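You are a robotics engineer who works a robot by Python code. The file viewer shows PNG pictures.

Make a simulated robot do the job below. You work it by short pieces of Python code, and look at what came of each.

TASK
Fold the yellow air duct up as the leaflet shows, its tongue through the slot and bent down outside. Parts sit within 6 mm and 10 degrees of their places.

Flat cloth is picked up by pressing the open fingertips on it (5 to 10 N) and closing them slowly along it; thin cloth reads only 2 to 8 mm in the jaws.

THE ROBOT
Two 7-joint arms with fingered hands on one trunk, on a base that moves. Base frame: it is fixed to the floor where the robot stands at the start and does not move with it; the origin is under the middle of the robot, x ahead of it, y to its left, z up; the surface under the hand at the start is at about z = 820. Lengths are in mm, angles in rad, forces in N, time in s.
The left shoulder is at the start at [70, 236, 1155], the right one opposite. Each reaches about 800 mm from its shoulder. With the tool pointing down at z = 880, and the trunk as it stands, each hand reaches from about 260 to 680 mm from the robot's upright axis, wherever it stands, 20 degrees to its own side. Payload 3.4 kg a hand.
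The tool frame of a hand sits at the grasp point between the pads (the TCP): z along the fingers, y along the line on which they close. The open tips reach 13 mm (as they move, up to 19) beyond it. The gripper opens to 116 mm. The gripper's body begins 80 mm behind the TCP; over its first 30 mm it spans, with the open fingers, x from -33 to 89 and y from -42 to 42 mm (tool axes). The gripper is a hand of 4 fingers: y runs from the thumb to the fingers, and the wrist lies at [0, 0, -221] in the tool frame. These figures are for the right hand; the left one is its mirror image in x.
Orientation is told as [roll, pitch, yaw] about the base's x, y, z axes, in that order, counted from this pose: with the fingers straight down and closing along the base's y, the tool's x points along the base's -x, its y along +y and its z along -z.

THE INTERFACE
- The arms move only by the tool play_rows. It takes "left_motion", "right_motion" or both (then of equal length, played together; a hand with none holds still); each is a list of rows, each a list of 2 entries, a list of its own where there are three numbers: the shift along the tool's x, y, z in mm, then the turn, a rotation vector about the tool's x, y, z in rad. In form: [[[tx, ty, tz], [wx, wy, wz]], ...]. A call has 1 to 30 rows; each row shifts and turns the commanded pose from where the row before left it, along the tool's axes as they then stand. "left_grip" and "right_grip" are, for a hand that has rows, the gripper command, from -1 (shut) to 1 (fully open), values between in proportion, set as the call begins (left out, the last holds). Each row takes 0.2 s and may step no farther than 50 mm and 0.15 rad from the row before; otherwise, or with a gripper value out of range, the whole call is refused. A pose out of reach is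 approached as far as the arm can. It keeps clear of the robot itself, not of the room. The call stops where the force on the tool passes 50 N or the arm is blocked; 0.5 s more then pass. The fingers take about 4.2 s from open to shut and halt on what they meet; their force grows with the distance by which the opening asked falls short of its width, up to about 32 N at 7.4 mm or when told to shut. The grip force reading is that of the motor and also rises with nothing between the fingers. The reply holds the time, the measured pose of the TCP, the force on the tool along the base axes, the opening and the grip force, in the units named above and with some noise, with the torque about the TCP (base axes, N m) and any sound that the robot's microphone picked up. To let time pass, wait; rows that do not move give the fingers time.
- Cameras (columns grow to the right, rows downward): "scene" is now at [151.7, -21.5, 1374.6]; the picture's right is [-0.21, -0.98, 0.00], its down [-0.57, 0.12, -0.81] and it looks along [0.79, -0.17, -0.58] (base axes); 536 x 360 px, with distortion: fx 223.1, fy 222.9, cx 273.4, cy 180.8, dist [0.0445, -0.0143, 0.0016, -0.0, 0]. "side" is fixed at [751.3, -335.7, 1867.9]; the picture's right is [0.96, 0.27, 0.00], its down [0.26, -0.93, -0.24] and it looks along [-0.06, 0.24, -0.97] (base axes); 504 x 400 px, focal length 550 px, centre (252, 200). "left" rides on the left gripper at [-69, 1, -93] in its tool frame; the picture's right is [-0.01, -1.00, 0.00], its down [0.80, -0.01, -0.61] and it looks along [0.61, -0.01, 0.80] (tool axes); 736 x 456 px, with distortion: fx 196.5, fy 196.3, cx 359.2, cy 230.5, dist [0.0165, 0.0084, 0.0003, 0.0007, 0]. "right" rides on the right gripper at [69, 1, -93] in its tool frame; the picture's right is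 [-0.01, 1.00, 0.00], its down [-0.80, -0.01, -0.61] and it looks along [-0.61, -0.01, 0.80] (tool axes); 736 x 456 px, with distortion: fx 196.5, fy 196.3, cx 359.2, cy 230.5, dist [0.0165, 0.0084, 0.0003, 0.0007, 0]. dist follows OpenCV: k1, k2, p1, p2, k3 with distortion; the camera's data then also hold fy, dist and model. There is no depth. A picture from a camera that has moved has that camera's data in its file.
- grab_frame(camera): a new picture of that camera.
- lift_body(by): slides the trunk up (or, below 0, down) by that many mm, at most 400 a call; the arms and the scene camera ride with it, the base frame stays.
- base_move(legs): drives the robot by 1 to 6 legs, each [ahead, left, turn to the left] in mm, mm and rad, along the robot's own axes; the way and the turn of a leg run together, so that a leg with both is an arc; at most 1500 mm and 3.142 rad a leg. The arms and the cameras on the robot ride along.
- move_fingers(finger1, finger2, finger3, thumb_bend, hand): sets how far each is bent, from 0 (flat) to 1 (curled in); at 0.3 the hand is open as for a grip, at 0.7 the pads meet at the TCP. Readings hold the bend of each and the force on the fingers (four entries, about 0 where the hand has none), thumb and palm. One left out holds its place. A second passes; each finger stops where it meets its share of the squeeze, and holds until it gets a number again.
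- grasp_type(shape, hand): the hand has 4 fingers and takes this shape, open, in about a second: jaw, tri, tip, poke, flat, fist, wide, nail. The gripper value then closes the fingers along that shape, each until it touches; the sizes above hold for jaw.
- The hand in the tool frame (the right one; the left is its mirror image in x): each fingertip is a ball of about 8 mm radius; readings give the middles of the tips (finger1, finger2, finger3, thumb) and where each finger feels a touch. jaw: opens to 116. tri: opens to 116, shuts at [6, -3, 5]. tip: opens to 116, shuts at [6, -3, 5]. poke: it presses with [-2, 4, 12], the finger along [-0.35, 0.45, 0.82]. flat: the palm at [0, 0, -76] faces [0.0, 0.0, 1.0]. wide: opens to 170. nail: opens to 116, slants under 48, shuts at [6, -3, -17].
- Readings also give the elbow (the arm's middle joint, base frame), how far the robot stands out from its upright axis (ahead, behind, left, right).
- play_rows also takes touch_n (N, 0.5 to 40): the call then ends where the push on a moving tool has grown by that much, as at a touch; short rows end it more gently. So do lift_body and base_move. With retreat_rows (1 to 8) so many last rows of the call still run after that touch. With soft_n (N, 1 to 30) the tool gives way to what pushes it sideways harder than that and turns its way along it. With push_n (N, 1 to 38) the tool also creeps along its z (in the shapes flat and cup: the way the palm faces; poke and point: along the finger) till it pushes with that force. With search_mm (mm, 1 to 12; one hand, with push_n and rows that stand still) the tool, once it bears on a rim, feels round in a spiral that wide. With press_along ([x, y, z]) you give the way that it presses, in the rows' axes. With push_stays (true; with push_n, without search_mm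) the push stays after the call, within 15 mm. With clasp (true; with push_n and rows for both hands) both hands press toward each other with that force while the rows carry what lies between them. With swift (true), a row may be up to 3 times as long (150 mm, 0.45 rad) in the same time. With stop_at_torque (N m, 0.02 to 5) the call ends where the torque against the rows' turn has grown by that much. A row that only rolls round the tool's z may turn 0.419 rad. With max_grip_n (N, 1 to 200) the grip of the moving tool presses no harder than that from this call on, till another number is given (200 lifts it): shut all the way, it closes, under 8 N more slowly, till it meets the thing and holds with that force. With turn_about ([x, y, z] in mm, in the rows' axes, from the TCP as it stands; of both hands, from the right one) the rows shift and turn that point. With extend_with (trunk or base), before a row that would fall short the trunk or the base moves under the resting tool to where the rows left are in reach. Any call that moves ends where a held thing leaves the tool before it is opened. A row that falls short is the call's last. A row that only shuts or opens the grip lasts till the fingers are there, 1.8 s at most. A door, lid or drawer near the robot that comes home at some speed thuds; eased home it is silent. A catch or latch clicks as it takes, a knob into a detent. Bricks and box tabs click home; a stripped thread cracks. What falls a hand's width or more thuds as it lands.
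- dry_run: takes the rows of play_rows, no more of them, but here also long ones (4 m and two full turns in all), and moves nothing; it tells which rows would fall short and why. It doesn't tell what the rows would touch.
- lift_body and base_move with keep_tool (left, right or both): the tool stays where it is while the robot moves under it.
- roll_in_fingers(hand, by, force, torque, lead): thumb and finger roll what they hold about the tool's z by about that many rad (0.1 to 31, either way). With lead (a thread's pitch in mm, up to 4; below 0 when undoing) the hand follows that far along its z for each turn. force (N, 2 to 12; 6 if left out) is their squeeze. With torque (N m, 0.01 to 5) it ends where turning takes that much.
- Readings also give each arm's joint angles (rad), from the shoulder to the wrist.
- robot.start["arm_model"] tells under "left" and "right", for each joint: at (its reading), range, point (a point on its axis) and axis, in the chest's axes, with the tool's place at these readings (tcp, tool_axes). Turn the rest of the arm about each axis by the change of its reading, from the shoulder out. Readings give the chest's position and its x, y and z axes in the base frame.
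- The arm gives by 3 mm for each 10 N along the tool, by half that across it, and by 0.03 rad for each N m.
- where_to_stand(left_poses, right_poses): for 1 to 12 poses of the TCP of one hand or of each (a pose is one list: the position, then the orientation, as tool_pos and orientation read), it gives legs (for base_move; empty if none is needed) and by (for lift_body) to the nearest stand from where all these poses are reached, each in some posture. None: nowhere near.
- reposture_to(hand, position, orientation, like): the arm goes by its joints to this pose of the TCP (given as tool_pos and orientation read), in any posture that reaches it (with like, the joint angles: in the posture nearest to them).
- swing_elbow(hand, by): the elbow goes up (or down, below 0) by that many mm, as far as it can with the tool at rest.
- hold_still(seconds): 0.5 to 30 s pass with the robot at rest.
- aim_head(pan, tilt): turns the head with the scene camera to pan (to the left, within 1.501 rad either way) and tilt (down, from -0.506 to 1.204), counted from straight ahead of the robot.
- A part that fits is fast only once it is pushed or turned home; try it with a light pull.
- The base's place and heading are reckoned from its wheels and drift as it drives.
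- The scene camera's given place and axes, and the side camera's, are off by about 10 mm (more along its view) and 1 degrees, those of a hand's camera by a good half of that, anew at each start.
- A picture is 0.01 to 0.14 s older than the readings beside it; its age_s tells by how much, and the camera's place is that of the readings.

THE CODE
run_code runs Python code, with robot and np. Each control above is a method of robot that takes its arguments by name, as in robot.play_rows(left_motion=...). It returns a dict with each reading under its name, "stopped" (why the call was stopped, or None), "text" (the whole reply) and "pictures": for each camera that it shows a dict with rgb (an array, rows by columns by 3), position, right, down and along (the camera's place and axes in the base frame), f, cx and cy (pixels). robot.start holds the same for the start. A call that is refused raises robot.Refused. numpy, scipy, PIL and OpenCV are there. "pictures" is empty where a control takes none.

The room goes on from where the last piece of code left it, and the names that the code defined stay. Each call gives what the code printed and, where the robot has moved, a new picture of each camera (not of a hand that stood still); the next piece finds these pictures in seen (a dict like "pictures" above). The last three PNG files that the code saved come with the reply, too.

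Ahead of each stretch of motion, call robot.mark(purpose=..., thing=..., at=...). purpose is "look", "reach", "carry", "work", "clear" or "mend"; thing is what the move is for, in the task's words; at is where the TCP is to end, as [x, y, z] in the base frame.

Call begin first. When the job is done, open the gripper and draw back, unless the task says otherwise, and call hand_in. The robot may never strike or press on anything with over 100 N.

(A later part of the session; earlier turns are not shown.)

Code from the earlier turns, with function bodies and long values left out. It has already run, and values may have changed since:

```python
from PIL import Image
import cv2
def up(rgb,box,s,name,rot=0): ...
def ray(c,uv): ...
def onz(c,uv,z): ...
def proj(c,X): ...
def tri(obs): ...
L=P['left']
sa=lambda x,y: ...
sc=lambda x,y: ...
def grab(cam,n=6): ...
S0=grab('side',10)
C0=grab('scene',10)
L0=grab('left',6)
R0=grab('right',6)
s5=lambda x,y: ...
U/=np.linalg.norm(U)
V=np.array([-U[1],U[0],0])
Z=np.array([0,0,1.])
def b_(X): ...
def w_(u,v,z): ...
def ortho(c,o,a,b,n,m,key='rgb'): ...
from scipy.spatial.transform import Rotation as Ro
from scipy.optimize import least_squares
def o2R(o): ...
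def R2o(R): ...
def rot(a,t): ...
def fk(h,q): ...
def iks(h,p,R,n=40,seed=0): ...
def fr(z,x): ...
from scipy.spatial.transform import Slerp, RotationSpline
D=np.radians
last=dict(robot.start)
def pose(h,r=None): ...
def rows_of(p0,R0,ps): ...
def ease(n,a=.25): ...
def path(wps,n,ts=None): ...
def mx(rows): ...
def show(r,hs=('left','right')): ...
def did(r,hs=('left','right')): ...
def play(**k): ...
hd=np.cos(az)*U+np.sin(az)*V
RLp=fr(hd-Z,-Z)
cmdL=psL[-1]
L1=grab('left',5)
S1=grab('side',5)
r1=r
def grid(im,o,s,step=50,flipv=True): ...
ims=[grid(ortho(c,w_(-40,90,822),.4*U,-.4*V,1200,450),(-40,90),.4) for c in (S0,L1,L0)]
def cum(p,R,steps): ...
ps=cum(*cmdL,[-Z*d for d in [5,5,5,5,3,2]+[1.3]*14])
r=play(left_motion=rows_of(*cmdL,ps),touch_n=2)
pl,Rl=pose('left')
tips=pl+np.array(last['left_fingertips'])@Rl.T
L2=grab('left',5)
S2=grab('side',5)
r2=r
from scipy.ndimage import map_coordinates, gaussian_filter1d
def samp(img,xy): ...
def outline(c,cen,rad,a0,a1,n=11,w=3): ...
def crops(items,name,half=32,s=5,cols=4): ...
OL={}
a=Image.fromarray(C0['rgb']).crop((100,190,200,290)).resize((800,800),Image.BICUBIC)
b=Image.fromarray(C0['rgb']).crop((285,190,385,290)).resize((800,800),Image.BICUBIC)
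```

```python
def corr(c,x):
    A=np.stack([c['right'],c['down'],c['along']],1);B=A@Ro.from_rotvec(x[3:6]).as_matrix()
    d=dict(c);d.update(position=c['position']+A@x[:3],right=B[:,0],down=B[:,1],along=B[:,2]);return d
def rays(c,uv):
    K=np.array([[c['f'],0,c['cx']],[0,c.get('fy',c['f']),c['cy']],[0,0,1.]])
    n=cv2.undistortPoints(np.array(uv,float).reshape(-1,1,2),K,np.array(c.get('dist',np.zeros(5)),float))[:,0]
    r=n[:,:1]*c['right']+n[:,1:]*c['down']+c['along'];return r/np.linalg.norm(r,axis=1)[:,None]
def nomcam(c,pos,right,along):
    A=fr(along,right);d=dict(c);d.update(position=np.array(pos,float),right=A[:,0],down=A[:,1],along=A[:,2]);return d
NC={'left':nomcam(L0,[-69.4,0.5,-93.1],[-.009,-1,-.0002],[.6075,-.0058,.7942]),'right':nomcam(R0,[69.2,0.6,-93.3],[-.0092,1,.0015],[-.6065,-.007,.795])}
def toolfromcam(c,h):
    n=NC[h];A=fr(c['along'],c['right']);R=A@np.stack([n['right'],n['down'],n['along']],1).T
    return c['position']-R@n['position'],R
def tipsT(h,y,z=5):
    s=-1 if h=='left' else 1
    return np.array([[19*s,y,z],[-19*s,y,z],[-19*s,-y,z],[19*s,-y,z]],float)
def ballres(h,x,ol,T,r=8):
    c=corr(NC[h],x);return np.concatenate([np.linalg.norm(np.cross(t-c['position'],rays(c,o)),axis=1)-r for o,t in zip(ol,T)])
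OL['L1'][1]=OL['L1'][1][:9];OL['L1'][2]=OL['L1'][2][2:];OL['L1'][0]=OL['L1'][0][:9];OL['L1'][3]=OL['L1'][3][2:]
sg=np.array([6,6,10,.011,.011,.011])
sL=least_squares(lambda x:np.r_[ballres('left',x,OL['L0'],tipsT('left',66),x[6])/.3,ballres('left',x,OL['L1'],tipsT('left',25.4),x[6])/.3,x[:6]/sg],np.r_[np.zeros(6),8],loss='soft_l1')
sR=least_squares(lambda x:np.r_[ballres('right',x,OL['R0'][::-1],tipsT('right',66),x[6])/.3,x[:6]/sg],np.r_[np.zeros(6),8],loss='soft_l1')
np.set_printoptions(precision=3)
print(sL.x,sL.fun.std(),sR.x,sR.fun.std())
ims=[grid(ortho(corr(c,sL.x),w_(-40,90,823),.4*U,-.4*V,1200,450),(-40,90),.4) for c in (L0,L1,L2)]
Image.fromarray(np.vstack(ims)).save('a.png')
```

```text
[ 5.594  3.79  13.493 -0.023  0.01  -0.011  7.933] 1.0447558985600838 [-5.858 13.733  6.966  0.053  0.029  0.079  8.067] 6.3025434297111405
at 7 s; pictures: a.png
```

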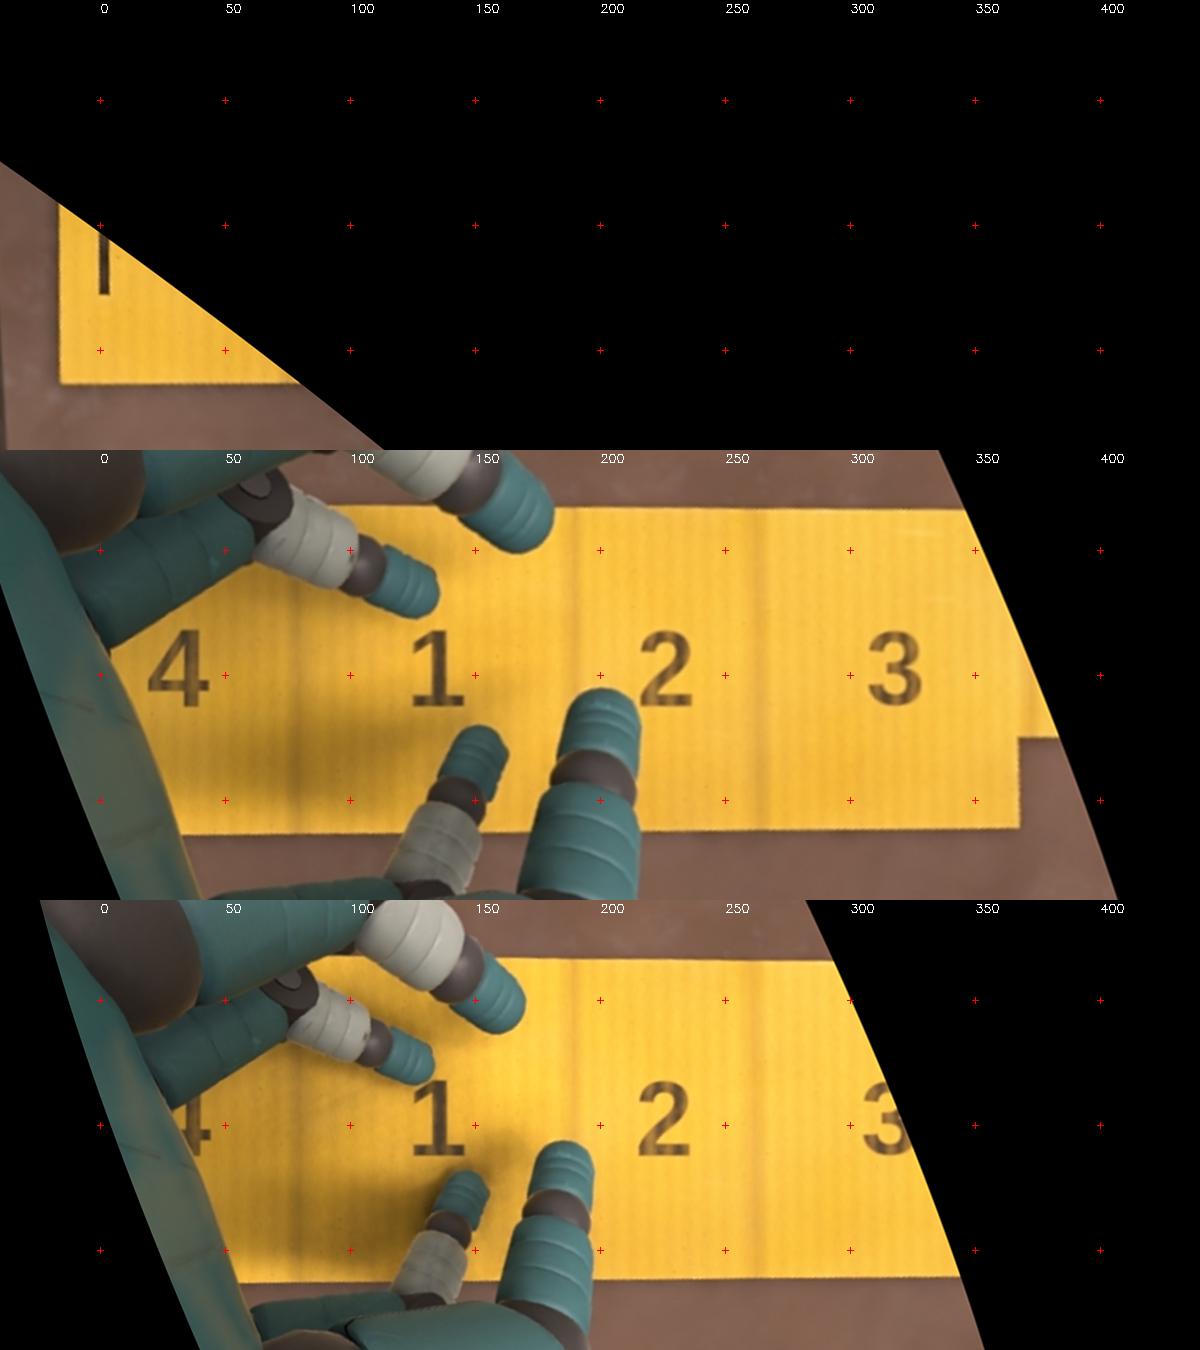

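```python
cenR=np.array([(508,186),(479,245),(257,246),(232,187)],float)
x0=least_squares(lambda x:np.r_[(proj(corr(NC['right'],x),tipsT('right',66))-cenR).ravel(),x/sg],np.zeros(6)).x
sR=least_squares(lambda x:np.r_[ballres('right',x,OL['R0'][::-1],tipsT('right',66),8)/.3,x[:6]/sg],x0,loss='soft_l1');print(sR.x,sR.fun.std())
def isyel(v): 
    return (v[...,0]>v[...,2]*1.75)&(v[...,1]>v[...,2]*1.42)&(v[...,0]>v[...,1])
def edgepts(c,A,B,inward,n=15,w=4,need=True):
    out=[]
    for t in (np.arange(n)+.5)/n:
        X=A+(B-A)*t;p,q,e=proj(c,[X,X+(B-A)*.01,X+inward*.5])
        H,Wd=c['rgb'].shape[:2]
        if (X-c['position'])@c['along']<20 or not(w+2<p[0]<Wd-w-2 and w+2<p[1]<H-w-2): continue
        d=np.array([-(q-p)[1],(q-p)[0]]);d/=np.linalg.norm(d)
        if d@(e-p)<0:d=-d
        s=np.arange(-w-2,w+2,.1);v=samp(c['rgbf'],p+s[:,None]*d);y=v[:,0]+v[:,1]*.5-v[:,2]*1.5
        g=gaussian_filter1d(y,6,order=1,mode='nearest');i=20+np.argmax(g[20:-20])
        if need and not(isyel(v[min(i+19,len(v)-1)]) and not isyel(v[i-19]) and v[i-19][0]>v[i-19][1]): continue
        if i in (20,len(g)-21): continue
        out.append(p+s[i]*d)
    return np.array(out)
# dims: half width, length to shoulder, tip, tongue half width
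def lines(d):
    w,E,T,tw=d
    return [((3,-w),(E-3,-w),(0,1)),((3,w),(E-3,w),(0,-1)),((0,-w+3),(0,w-3),(1,0)),((E,-w+3),(E,-tw-3),(-1,0)),((E,w-3),(E,tw+3),(-1,0)),((E+3,-tw),(E+20,-tw),(0,1)),((E+3,tw),(E+20,tw),(0,-1)),((T,-18),(T,18),(-1,0))]
def BW(b,uv):
    c_,s_=np.cos(b[3]),np.sin(b[3]);return w_(b[0]+c_*uv[0]-s_*uv[1],b[1]+s_*uv[0]+c_*uv[1],b[2])
def lineres(c,A,B,pts_):
    n=np.cross(A-c['position'],B-c['position']);n/=np.linalg.norm(n);r=rays(c,pts_);return (r@n)/(r@c['along'])*c['f']/np.sqrt(1-(n@c['along'])**2)
d0=np.array([65,386,420.5,29.]);obs=[]
for nm,c,cc,b,dd in [('side',S0,S0,[0,0,822,0],d0),('left',L0,corr(L0,sL.x),[-16,2,823,0],d0),('left',L1,corr(L1,sL.x),[-18,2.5,823,0],d0),('left',L2,corr(L2,sL.x),[-18,2.5,823,0],d0),('scene',C0,C0,[-14,2.5,823,0],d0)]:
    for i,(a,e,n) in enumerate(lines(dd)):
        if nm=='scene' and i>2: continue
        p_=edgepts(cc,BW(b,a),BW(b,e),n[0]*U+n[1]*V,n=30 if i<2 else 8,w=9 if nm=='scene' else 4)
        if len(p_): obs.append((nm,c,i,p_));print(nm,i,len(p_),end='; ')
def TW(h,c,y,i):
    p,R=toolfromcam(c,h);return p+R@tipsT(h,y)[i]
kp=[('side',S1,TW('left',L1,25.4,0),(180+672/6-.5,40+727/6-.5)),('side',S1,TW('left',L1,25.4,1),(180+609/6-.5,40+696/6-.5)),('side',S1,TW('left',L1,25.4,3),(180+552/6-.5,40+838/6-.5)),
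('side',S0,TW('left',L0,66,2),(150+24.8-.5,62.5-.5)),('side',S0,TW('left',L0,66,3),(150+44.9-.5,67.8-.5)),('side',S0,TW('right',R0,66,2),(46.3-.5,160+70-.5)),('side',S0,TW('right',R0,66,3),(24.5-.5,160+64-.5)),
('scene',C0,TW('left',L0,66,0),(100+196/8-.5,190+338/8-.5)),('scene',C0,TW('left',L0,66,1),(100+140/8-.5,190+452/8-.5)),('scene',C0,TW('left',L0,66,2),(100+699/8-.5,190+368/8-.5)),('scene',C0,TW('left',L0,66,3),(100+715/8-.5,190+262/8-.5)),
('scene',C0,TW('right',R0,66,0),(285+160/8-.5,190+657/8-.5)),('scene',C0,TW('right',R0,66,1),(285+105/8-.5,190+512/8-.5)),('scene',C0,TW('right',R0,66,2),(285+612/8-.5,190+422/8-.5)),('scene',C0,TW('right',R0,66,3),(285+704/8-.5,190+557/8-.5))]
ix={'left':0,'side':6,'scene':12}
def fBA(x):
    b=x[18:22];d=x[22:26];ls=lines(d);res=[]
    for nm,c,i,p_ in obs: res.append(lineres(corr(c,x[ix[nm]:]),BW(b,ls[i][0]),BW(b,ls[i][1]),p_)/.4)
    for nm,c,X,uv in kp: res.append((proj(corr(c,x[ix[nm]:]),X)[0]-uv)/.7)
    res+=[ballres('left',x,OL['L0'],tipsT('left',66))/.5,ballres('left',x,OL['L1'],tipsT('left',25.4))/.5,x[:6]/sg,x[6:12]/sg/1.7,x[12:18]/sg/1.7,[(b[2]-823.1)/.7]]
    return np.concatenate(res)
s=least_squares(fBA,np.r_[sL.x[:6],np.zeros(12),-14,2.5,823,0,d0],loss='soft_l1',x_scale=np.r_[sg,sg,sg,5,5,5,.01,1,1,1,1])
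print();print(s.x[:18].reshape(3,6),s.x[18:],np.median(abs(s.fun)),s.fun.std())
CAL={k:s.x[i:i+6] for k,i in ix.items()};CAL['right']=sR.x;B0=s.x[18:22];dims=s.x[22:26]
for nm,c,X,uv in kp: print(nm,proj(corr(c,CAL[nm]),X)[0]-uv,end=';')
O1=BW(B0,(0,0));U1=BW(B0,(1,0))-O1;V1=BW(B0,(0,1))-O1
ims=[ortho(corr(c,CAL[nm]),O1-40*U1+90*V1,.4*U1,-.4*V1,1200,450) for nm,c in (('side',S0),('left',L0),('left',L1),('left',L2))]
Image.fromarray(np.vstack([grid(i.copy(),(-40,90),.4) for i in ims[:3]])).save('a.png')
us=-40+.4*np.arange(1200)
for im,(v0,v1) in zip(ims,[(-24,24),(-25,-15),(8,20),(8,14)]):
    pr=im[int((90-v1)/.4):int((90-v0)/.4),:,:2].astype(float).mean((0,2));g=gaussian_filter1d(pr,4,order=2);g1=gaussian_filter1d(pr,1.5,order=1)
    print([round(us[m][np.argmax(g[m])],1) for m in [abs(us-u)<4.5 for u in (18.5,92.5,203,277,392)]],'slot',[round(us[m][f(g1[m])],1) for m in [abs(us-18.5)<6] for f in (np.argmin,np.argmax)])
```

```text
[-4.885 -0.349 13.082 -0.022  0.003  0.001] 0.6897182582341382
side 0 30; side 1 30; side 2 8; side 3 8; side 4 8; side 5 8; side 6 8; side 7 8; left 0 7; left 2 4; left 0 21; left 1 15; left 3 8; left 5 3; left 0 17; left 1 11; scene 0 20; scene 1 17; scene 2 6; 
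[[  5.464   5.79   13.708  -0.005   0.01   -0.006]
 [ 14.022 -12.097  -6.028  -0.001  -0.014   0.006]
 [-11.405   9.599 -11.181   0.003   0.012  -0.025]] [-13.35    3.752 821.014  -0.003  65.834 389.718 423.946  28.438] 0.23427931875255828 2.5832657765822717
side [-0.804  0.449];side [-0.7   0.35];side [-0.385 -0.198];side [ 0.025 -0.022];side [ 0.444 -0.325];side [ 0.927 -0.388];side [ 0.606 -0.451];scene [-0.856 -0.481];scene [-0.177 -0.372];scene [ 0.181 -0.109];scene [-0.098  0.239];scene [-0.321 -0.232];scene [ 0.107 -0.315];scene [0.362 0.842];scene [-0.228  0.451];[np.float64(18.8), np.float64(93.6), np.float64(205.6), np.float64(281.2), np.float64(395.6)] slot [np.float64(16.8), np.float64(20.8)]
[np.float64(18.4), np.float64(88.4), np.float64(198.8), np.float64(272.8), np.float64(387.6)] slot [np.float64(16.4), np.float64(20.4)]
[np.float64(17.2), np.float64(92.4), np.float64(205.6), np.float64(281.2), np.float64(392.8)] slot [np.float64(14.8), np.float64(21.2)]
[np.float64(19.6), np.float64(92.4), np.float64(204.8), np.float64(280.4), np.float64(387.6)] slot [np.float64(16.0), np.float64(13.2)]
at 7 s; pictures: a.png
```

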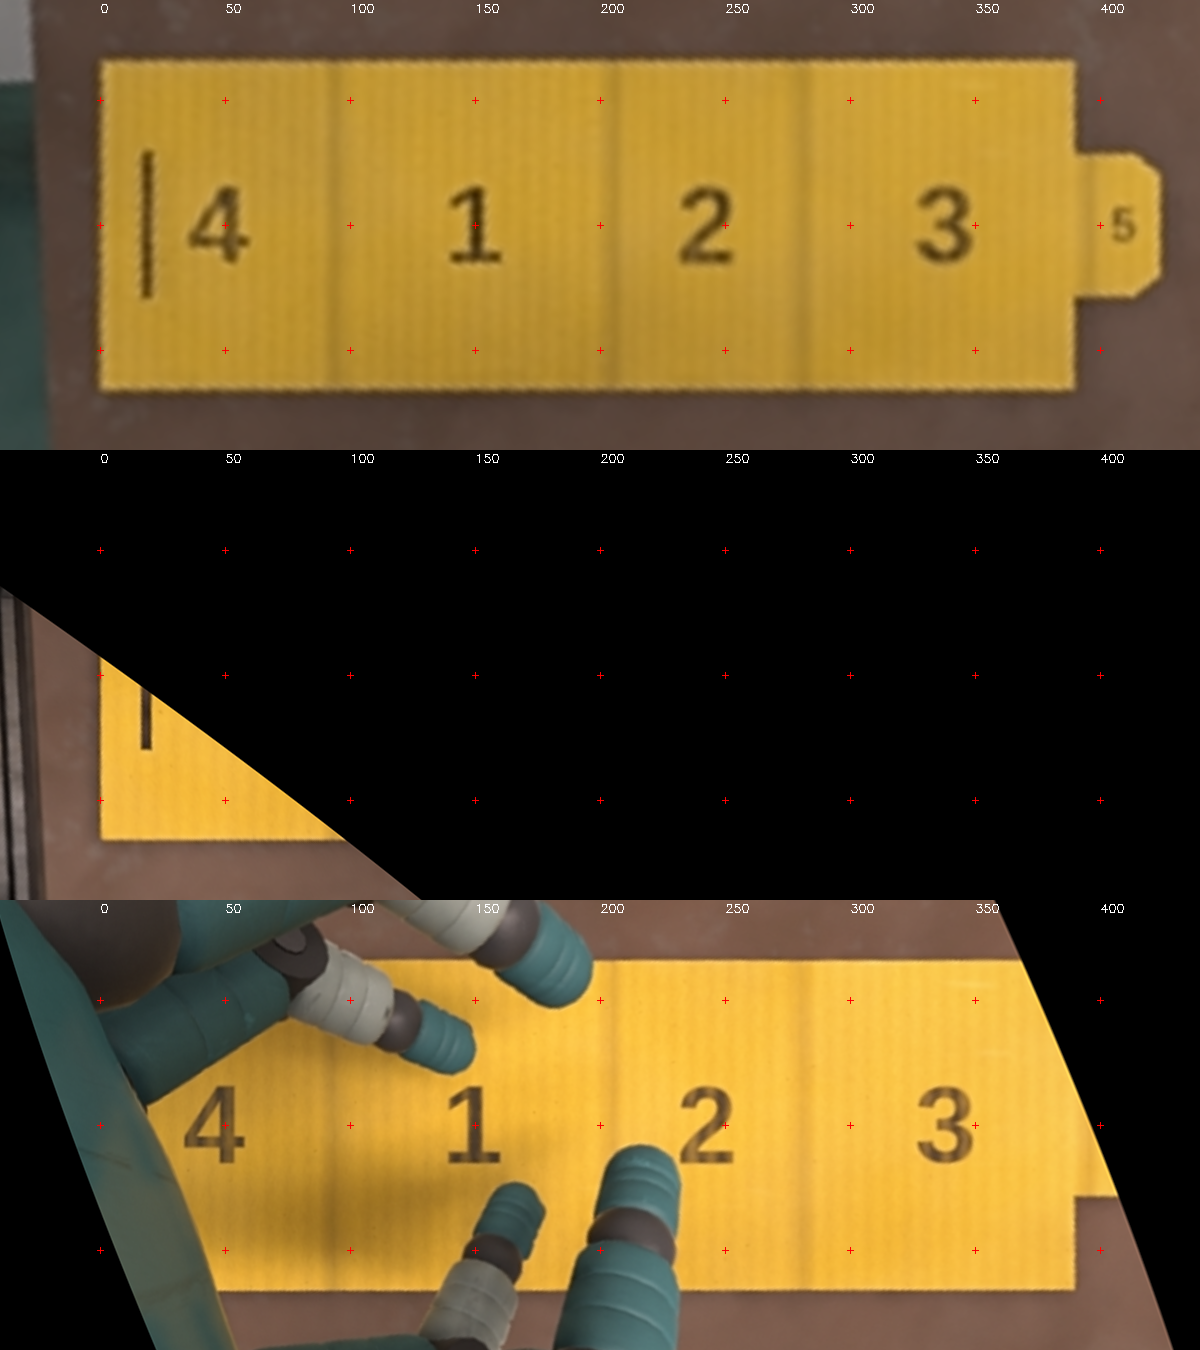

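```python
np.set_printoptions(precision=2)
pl,Rl=toolfromcam(L2,'left');pl=(pl+pose('left')[0])/2;Rl=RLp
cp=pl+Rl@[19,0,5.]
RL2=fr(hd*np.sin(D(67))-Z*np.cos(D(67)),-Z)
ps=[(cp-Z*.8*s-R@[19,0,5.],R) for s in ease(5) for R in [Slerp([0,1],Ro.from_matrix([Rl,RL2]))(min(s,1)).as_matrix()]]
ps2=[(ps[-1][0]-145*s*U1,RL2) for s in ease(14)]
print(robot.dry_run(left_motion=rows_of(pl,Rl,ps+ps2))['text'])
robot.mark(purpose='work',thing='yellow air duct blank: slide its end over the bench edge',at=ps2[-1][0].tolist())
r=play(left_motion=rows_of(pl,Rl,ps))
ZR=[[0,0,0],[0,0,0]]
r=play(left_motion=[ZR]*2+rows_of(*ps[-1],ps2),push_n=4,press_along=(RL2.T@-Z).tolist())
L3=grab('left',4);S3=grab('side',4);r3=r
```

```text
every row is in reach
left fingertips at the last pose, as now bent (base frame): [[636.0, 128.0, 866.0], [624.0, 136.0, 831.0], [598.0, 93.0, 831.0], [609.0, 86.0, 867.0]]
t 8.7 stopped None chest [3.2, -1.8, 1156.7]
  * left joints allow a turn about the tool's z of [2.269, -2.618]
   l tool_pos [699.9, -4.9, 851.0]
   l orientation [0.002, -1.163, -0.557]
   l contact_force [0.3, 0.0, 0.9]
   l torque [0.01, 0.02, 0.01]
   l opening 35.4
   l finger_force 0.0
   l finger forces [0.0, 0.0, 0.1, 0.0, 0.0, 0.0]
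   l fingertips [[-18.4, 24.6, 4.8], [19.8, 25.0, 5.6], [18.4, -26.0, 5.6], [-19.0, -24.8, 3.8]]
   l joint angles [0.925, 0.298, -1.218, 1.122, -2.817, 0.321, -0.88]
   l elbow [291.2, 291.3, 1001.2]
t 12.4 stopped None chest [2.7, 0.0, 1156.3]
  * left_touch [None, None, [24.4, -26.6, 9.7], None]
  * left joints allow a turn about the tool's z of [2.094, -3.84]
   l tool_pos [614.0, 113.0, 848.2]
   l orientation [-0.005, -1.171, -0.549]
   l contact_force [0.2, -1.3, 2.9]
   l torque [-0.12, 0.04, 0.04]
   l opening 34.8
   l finger_force 0.0
   l finger forces [0.0, 0.0, 2.8, 0.0, 0.0, 0.0]
   l fingertips [[-18.4, 24.6, 4.8], [18.8, 25.9, 4.6], [18.8, -24.9, 5.3], [-19.0, -24.8, 3.8]]
   l joint angles [0.653, 0.789, -1.077, 1.677, -2.875, 0.33, -0.831]
   l elbow [208.0, 413.4, 997.0]
at 12 s; pictures: scene, left, side
```

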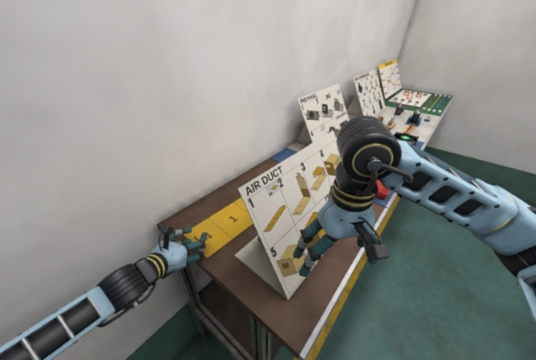

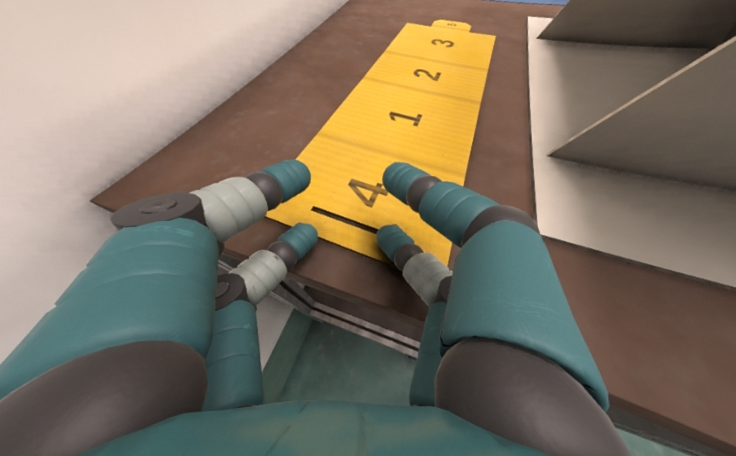

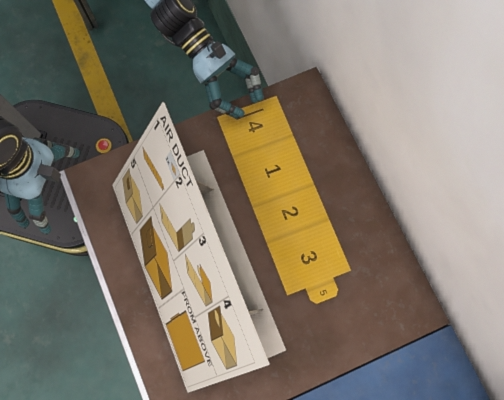

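```python
def fitblank(c,b0,idx=range(8),w=4):
    ls=lines(dims);ob=[]
    for i in idx:
        a,e,n=ls[i];p_=edgepts(c,BW(b0,a),BW(b0,e),n[0]*U+n[1]*V,n=60 if i<2 else 16,w=w)
        if len(p_): ob.append((i,p_))
    f=lambda x:np.concatenate([lineres(c,BW([x[0],x[1],b0[2],x[2]],ls[i][0]),BW([x[0],x[1],b0[2],x[2]],ls[i][1]),p_)/.3 for i,p_ in ob])
    s=least_squares(f,[b0[0],b0[1],b0[3]],loss='soft_l1');return np.array([s.x[0],s.x[1],b0[2],s.x[2]])
np.set_printoptions(precision=4)
for c in (S0,S1,S2,S3): print(fitblank(corr(c,CAL['side']),B0,[0,1,3,4,5,6,7]))
np.set_printoptions(precision=2)
d=np.clip(128+3*(S3['rgbf']/S3['rgbf'][200:300,280:420].mean()-S0['rgbf']/S0['rgbf'][200:300,280:420].mean())*100,0,255).astype(np.uint8)
up(d,(180,50,400,330),4,'a.png')
up(L3['rgb'],(240,0,540,300),4,'b.png')
up(L3['rgb'],(290,180,420,280),9,'c.png')
print(r3['text'])
```

```text
[-13.376    3.7505 821.014   -0.003 ]
[-13.3728   3.6433 821.014   -0.0028]
[-13.3893   3.6497 821.014   -0.0028]
[-14.3343   3.7051 821.014   -0.0024]
t: 12.4
left_tool_pos: [614.0, 113.0, 848.2]
left_orientation: [-0.005, -1.171, -0.549]
left_contact_force: [0.2, -1.3, 2.9]
left_torque: [-0.12, 0.04, 0.04]
left_opening: 34.8
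left_finger_force: 0.0
left_shape: jaw
left_bend: [0.58, 0.58, 0.58, 0.58]
left_finger forces: [0.0, 0.0, 2.8, 0.0, 0.0, 0.0]
left_fingertips: [[-18.4, 24.6, 4.8], [18.8, 25.9, 4.6], [18.8, -24.9, 5.3], [-19.0, -24.8, 3.8]]
left_touch: [-, -, [24.4, -26.6, 9.7], -]
left_joint angles: [0.653, 0.789, -1.077, 1.677, -2.875, 0.33, -0.831]
left_elbow: [208.0, 413.4, 997.0]
right_tool_pos: [367.6, -182.9, 1020.8]
right_orientation: [0.002, 0.002, 0.0]
right_contact_force: [-1.2, 0.0, -0.1]
right_torque: [-0.03, -0.03, 0.02]
right_opening: 115.9
right_finger_force: 0.1
right_shape: jaw
right_bend: [0.3, 0.3, 0.3, 0.3]
right_finger forces: [0.0, 0.0, 0.1, 0.0, 0.1, 0.0]
right_fingertips: [[18.3, 65.3, 5.7], [-18.5, 65.7, 4.8], [-18.8, -66.0, 4.4], [19.3, -66.7, 4.2]]
right_joint angles: [1.248, 0.892, -0.918, 2.203, -1.501, 2.009, 2.831]
right_elbow: [252.2, -435.4, 1113.1]
left joints allow a turn about the tool's z of: [2.094, -3.84]
trunk travel left (down, up): [-663.0, 277.0]
robot x, y, heading: [1.3, 3.3, -0.001]
stands out: [649.0, 263.0, 488.0, 507.0]
chest position: [2.7, 0.0, 1156.3]
chest axes: [[1.0, 0.0, -0.0023], [0.0, 1.0, 0.0002], [0.0023, -0.0002, 1.0]]
head pan, tilt: [-0.215, 0.621]
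at 12 s; pictures: a.png, b.png, c.png
```

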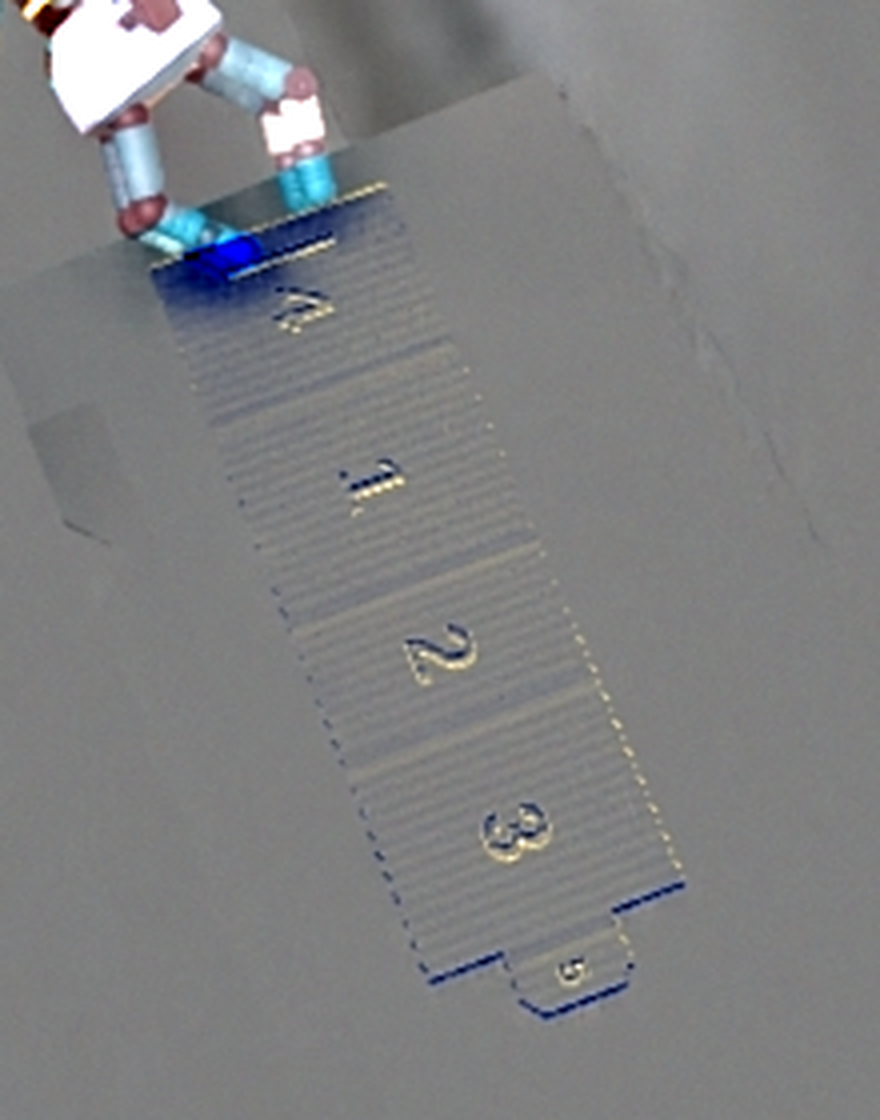

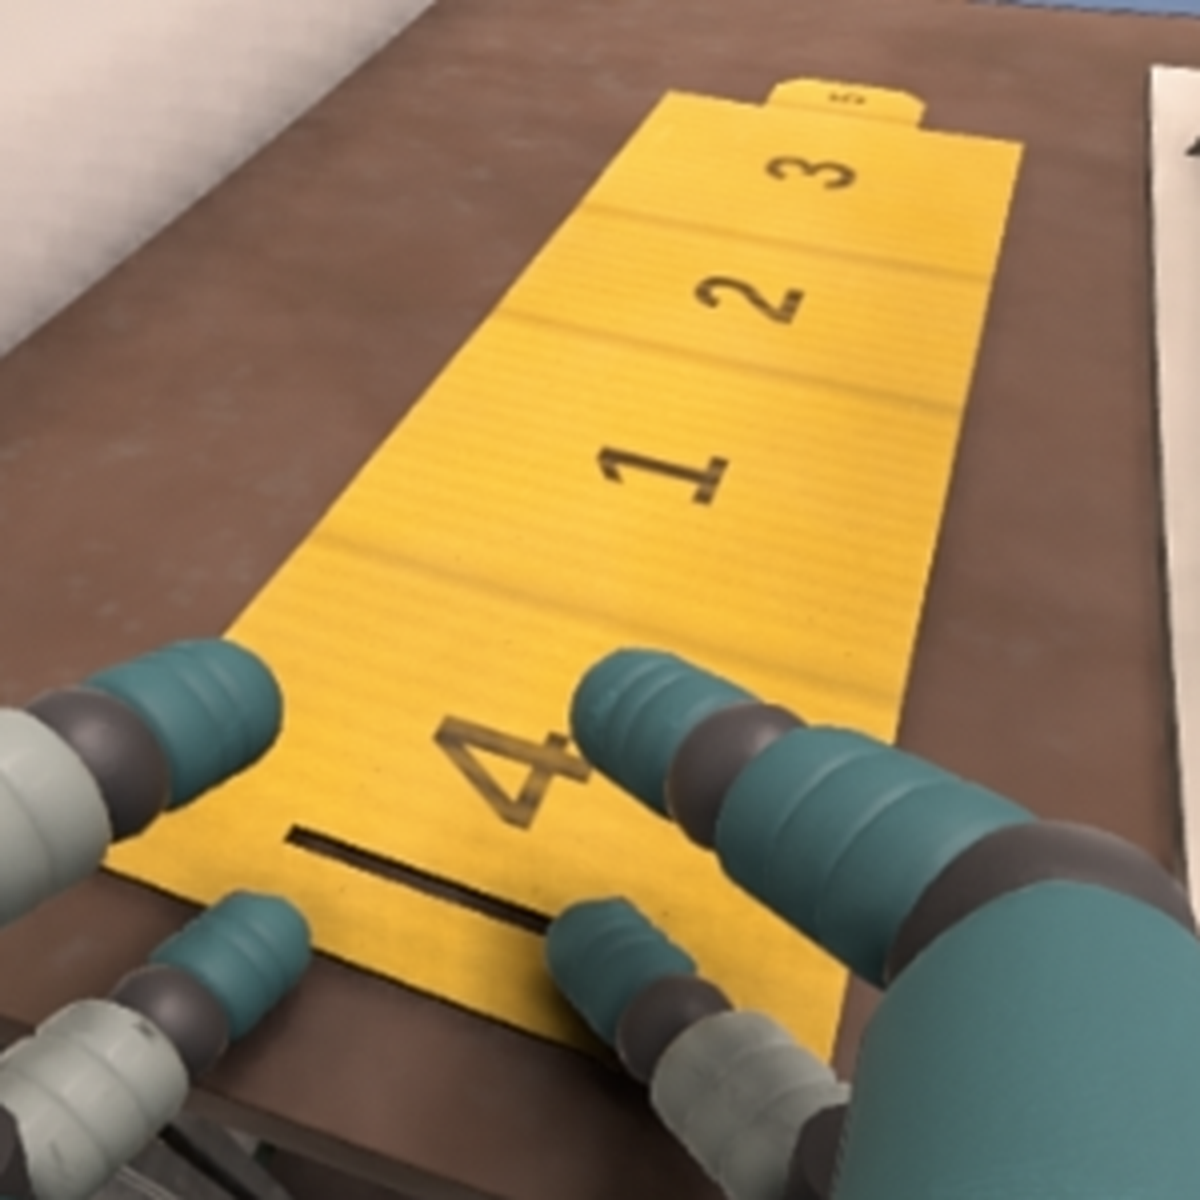

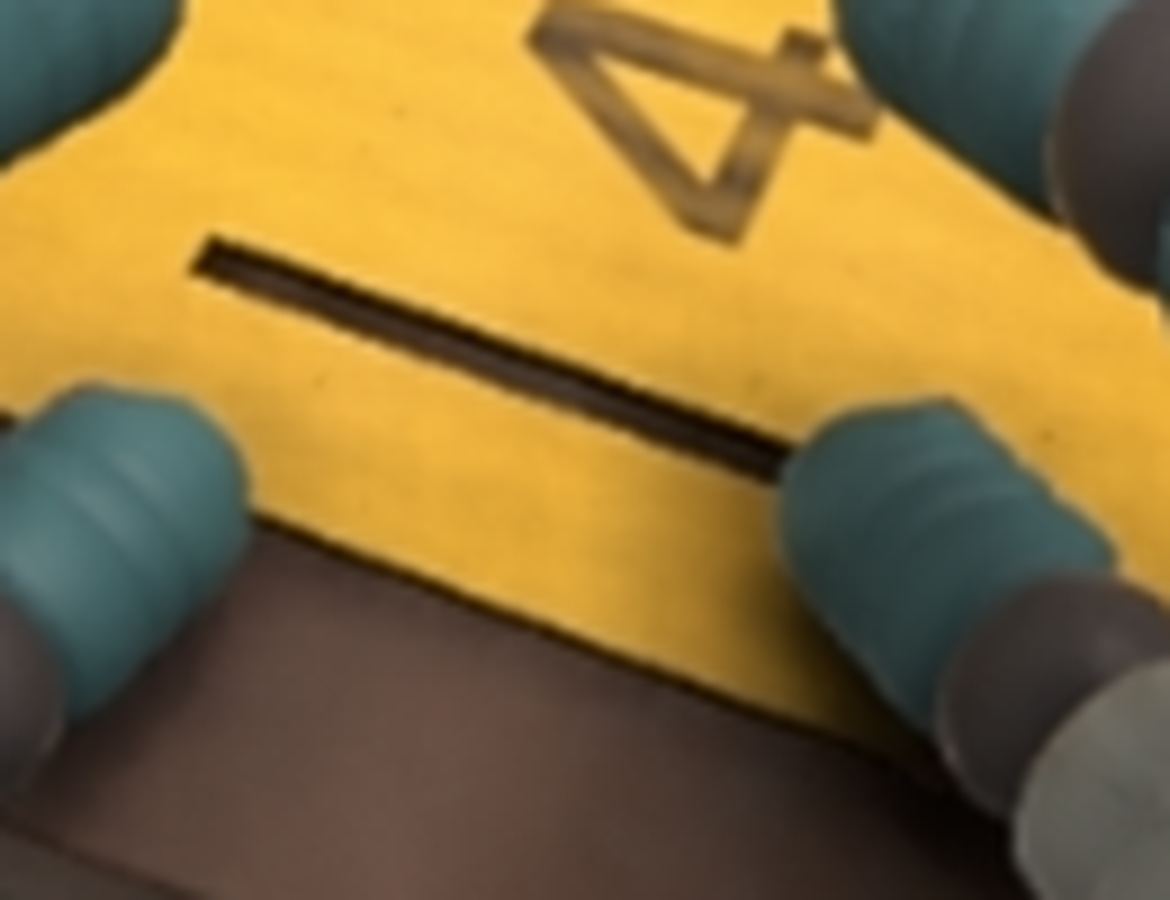

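```python
B3=fitblank(corr(S3,CAL['side']),B0,[0,1,3,4,5,6,7])
pl,Rl=pose('left')
RL3=fr(U1*np.sin(D(36))-Z*np.cos(D(36)),-Z);nail=np.array([23,0,14.])
tg=BW(B3,(25,0));tg[2]=825.5
p1=tg-RL3@nail
Rm=Slerp([0,1],Ro.from_matrix([Rl,RL3]))(.45).as_matrix()
n0=pl+Rl@nail;pm=(n0+tg)/2+9*Z-Rm@nail
ps=path([(pl,Rl),(pm,Rm),(p1,RL3)],8);ps[0]=(ps[0][0]+2*Z,ps[0][1]);ps[1]=(ps[1][0]+2*Z,ps[1][1])
print([round((p+R@nail)[2],1) for p,R in ps],mx(rows_of(pl,Rl,ps)))
robot.mark(purpose='mend',thing='yellow air duct blank: hook the slot with the nails',at=p1.tolist())
r=play(left_motion=rows_of(pl,Rl,ps),left_grip=-0.66)
L4=grab('left',4)
ps2=[(p1-U1*d,RL3) for d in np.cumsum([1.5,2,2,2,2,3,4,5,5,5,3])]
robot.mark(purpose='work',thing='yellow air duct blank: pull it toward the bench edge',at=ps2[-1][0].tolist())
r=play(left_motion=[ZR]*3+rows_of(p1,RL3,ps2),push_n=2.5,press_along=(RL3.T@-Z).tolist())
L5=grab('left',4);S5=grab('side',4);r5=r
up(L4['rgb'],(260,130,440,300),5,'a.png');up(L5['rgb'],(260,130,440,300),5,'b.png')
```

```text
[np.float64(825.2), np.float64(829.6), np.float64(831.5), np.float64(832.6), np.float64(832.0), np.float64(829.8), np.float64(826.8), np.float64(825.5)] (np.float64(5.993135255294944), np.float64(0.11053267547141014))
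t 14.4 stopped None chest [3.8, -0.4, 1157.3]
  * left joints allow a turn about the tool's z of [1.047, -4.887]
   l tool_pos [631.5, 91.4, 850.0]
   l orientation [0.004, -0.629, -0.941]
   l contact_force [-0.1, 0.0, 0.1]
   l torque [0.0, 0.02, 0.03]
   l opening 19.7
   l finger_force 0.0
   l finger forces [0.0, 0.1, 0.0, 0.0, 0.0, 0.0]
   l fingertips [[-19.1, 17.7, 4.4], [19.1, 18.1, 5.0], [19.5, -17.7, 4.2], [-19.6, -18.5, 5.0]]
   l joint angles [1.307, 0.593, -1.555, 1.272, -1.543, 0.775, -1.916]
   l elbow [303.7, 367.6, 1091.9]
t 17.9 stopped None chest [3.5, -0.6, 1157.3]
  * left_touch [None, None, [22.3, -20.1, 12.2], None]
  * left joints allow a turn about the tool's z of [1.047, -4.887]
   l tool_pos [611.7, 118.9, 845.3]
   l orientation [0.002, -0.628, -0.94]
   l contact_force [1.8, -0.9, 3.1]
   l torque [-0.01, 0.01, 0.02]
   l opening 19.3
   l finger_force 0.0
   l finger forces [0.0, 0.1, 3.5, 0.0, 0.0, 0.1]
   l fingertips [[-19.1, 17.7, 4.4], [19.1, 18.1, 5.0], [19.8, -18.2, 4.3], [-19.6, -18.5, 5.0]]
   l joint angles [1.288, 0.714, -1.559, 1.398, -1.56, 0.757, -1.908]
   l elbow [287.8, 393.5, 1092.8]
at 18 s; pictures: scene, left, side, a.png, b.png
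```

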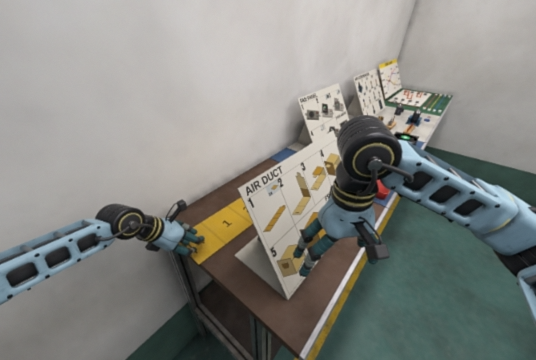

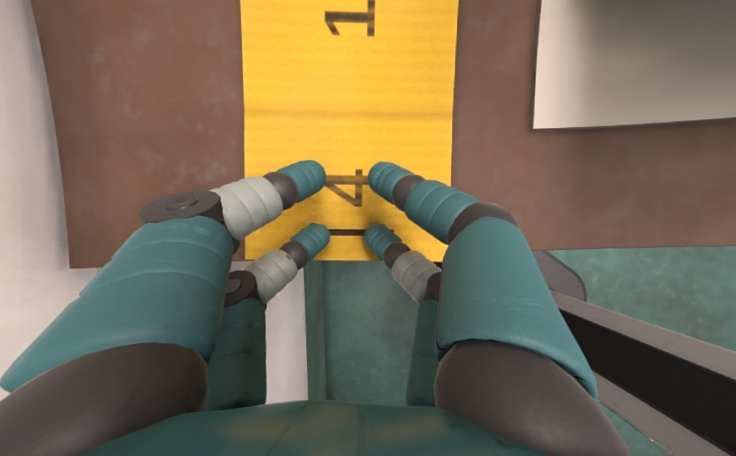

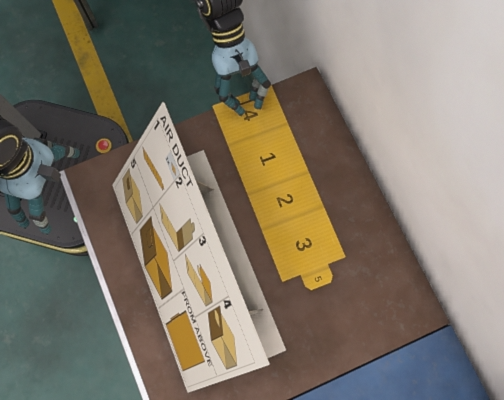

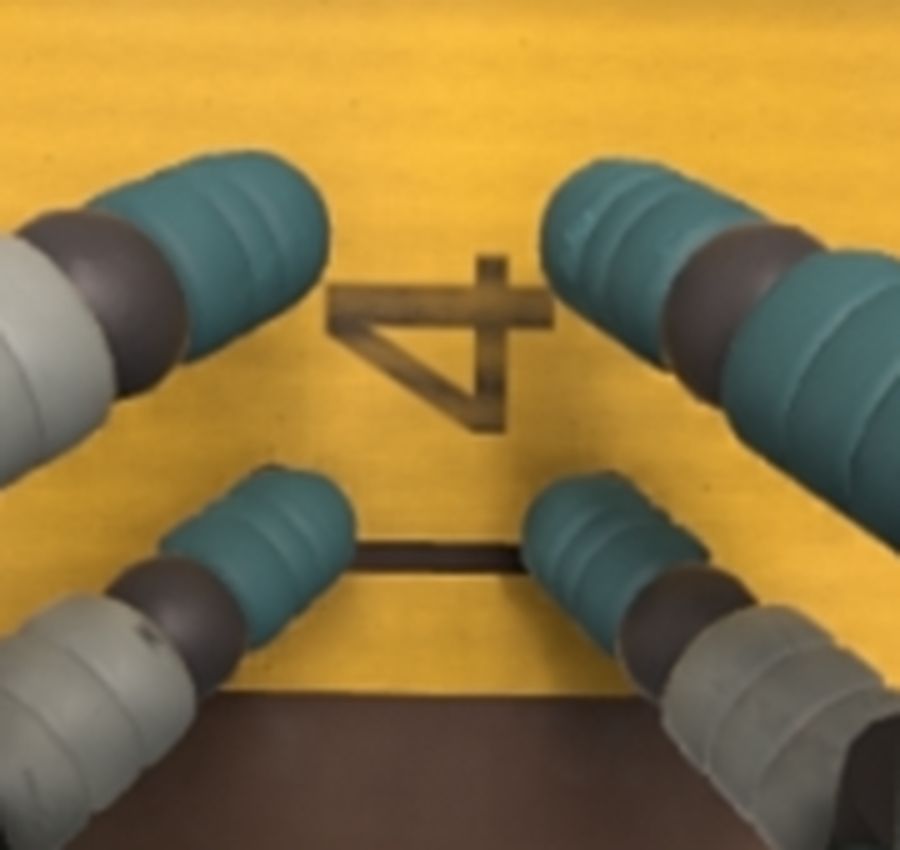

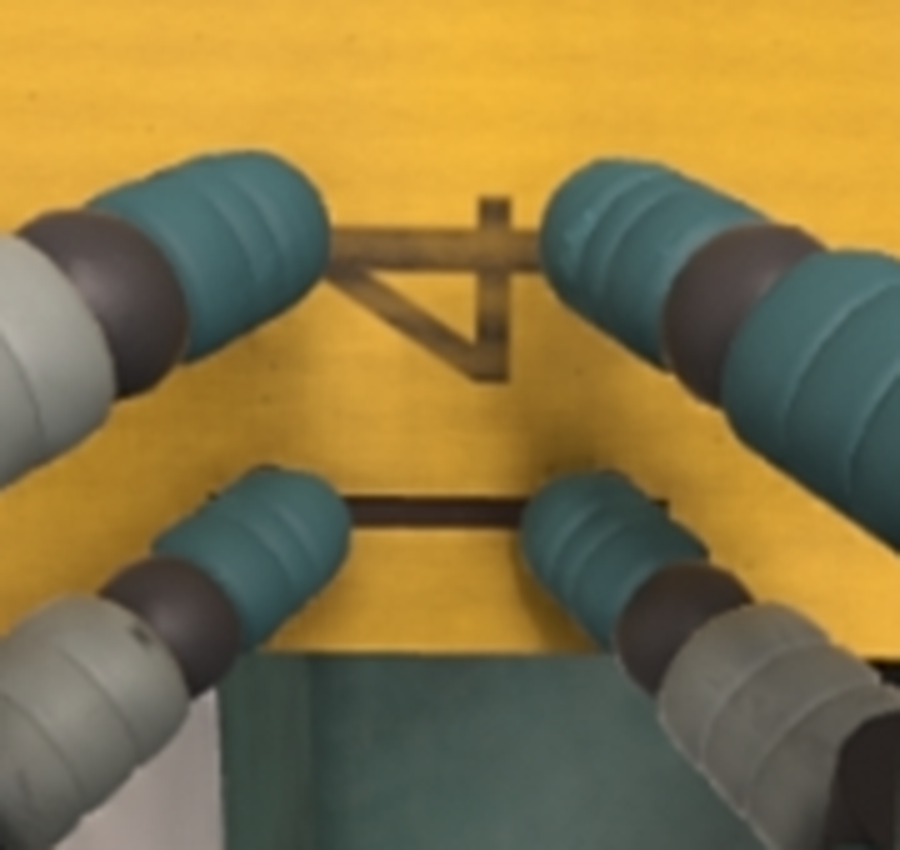

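```python
pl,Rl=pose('left')
ps2=[(pl-U1*115*s-Z*.8*s,RL3) for s in ease(14)]
robot.mark(purpose='work',thing='yellow air duct blank: pull panel 4 out over the bench edge',at=ps2[-1][0].tolist())
r=play(left_motion=rows_of(pl,RL3,ps2))
L6=grab('left',4);S6=grab('side',4);C6=grab('scene',4);r6=r
up(L6['rgb'],(260,130,440,300),5,'b.png')
```

```text
t 22.1 stopped None chest [3.1, 0.0, 1156.1]
  * left joints allow a turn about the tool's z of [0.873, -5.061]
   l tool_pos [543.6, 211.9, 844.0]
   l orientation [0.005, -0.626, -0.941]
   l contact_force [0.5, 0.9, -0.3]
   l torque [0.04, -0.04, 0.01]
   l opening 19.3
   l finger_force 0.0
   l finger forces [0.0, 0.0, 0.0, 0.0, 0.0, 0.1]
   l fingertips [[-19.1, 17.7, 4.4], [19.1, 18.1, 5.0], [19.8, -18.2, 4.3], [-19.6, -18.5, 5.0]]
   l joint angles [1.22, 1.098, -1.534, 1.707, -1.51, 0.73, -2.019]
   l elbow [210.7, 467.6, 1103.3]
at 22 s; pictures: scene, left, side, b.png
```

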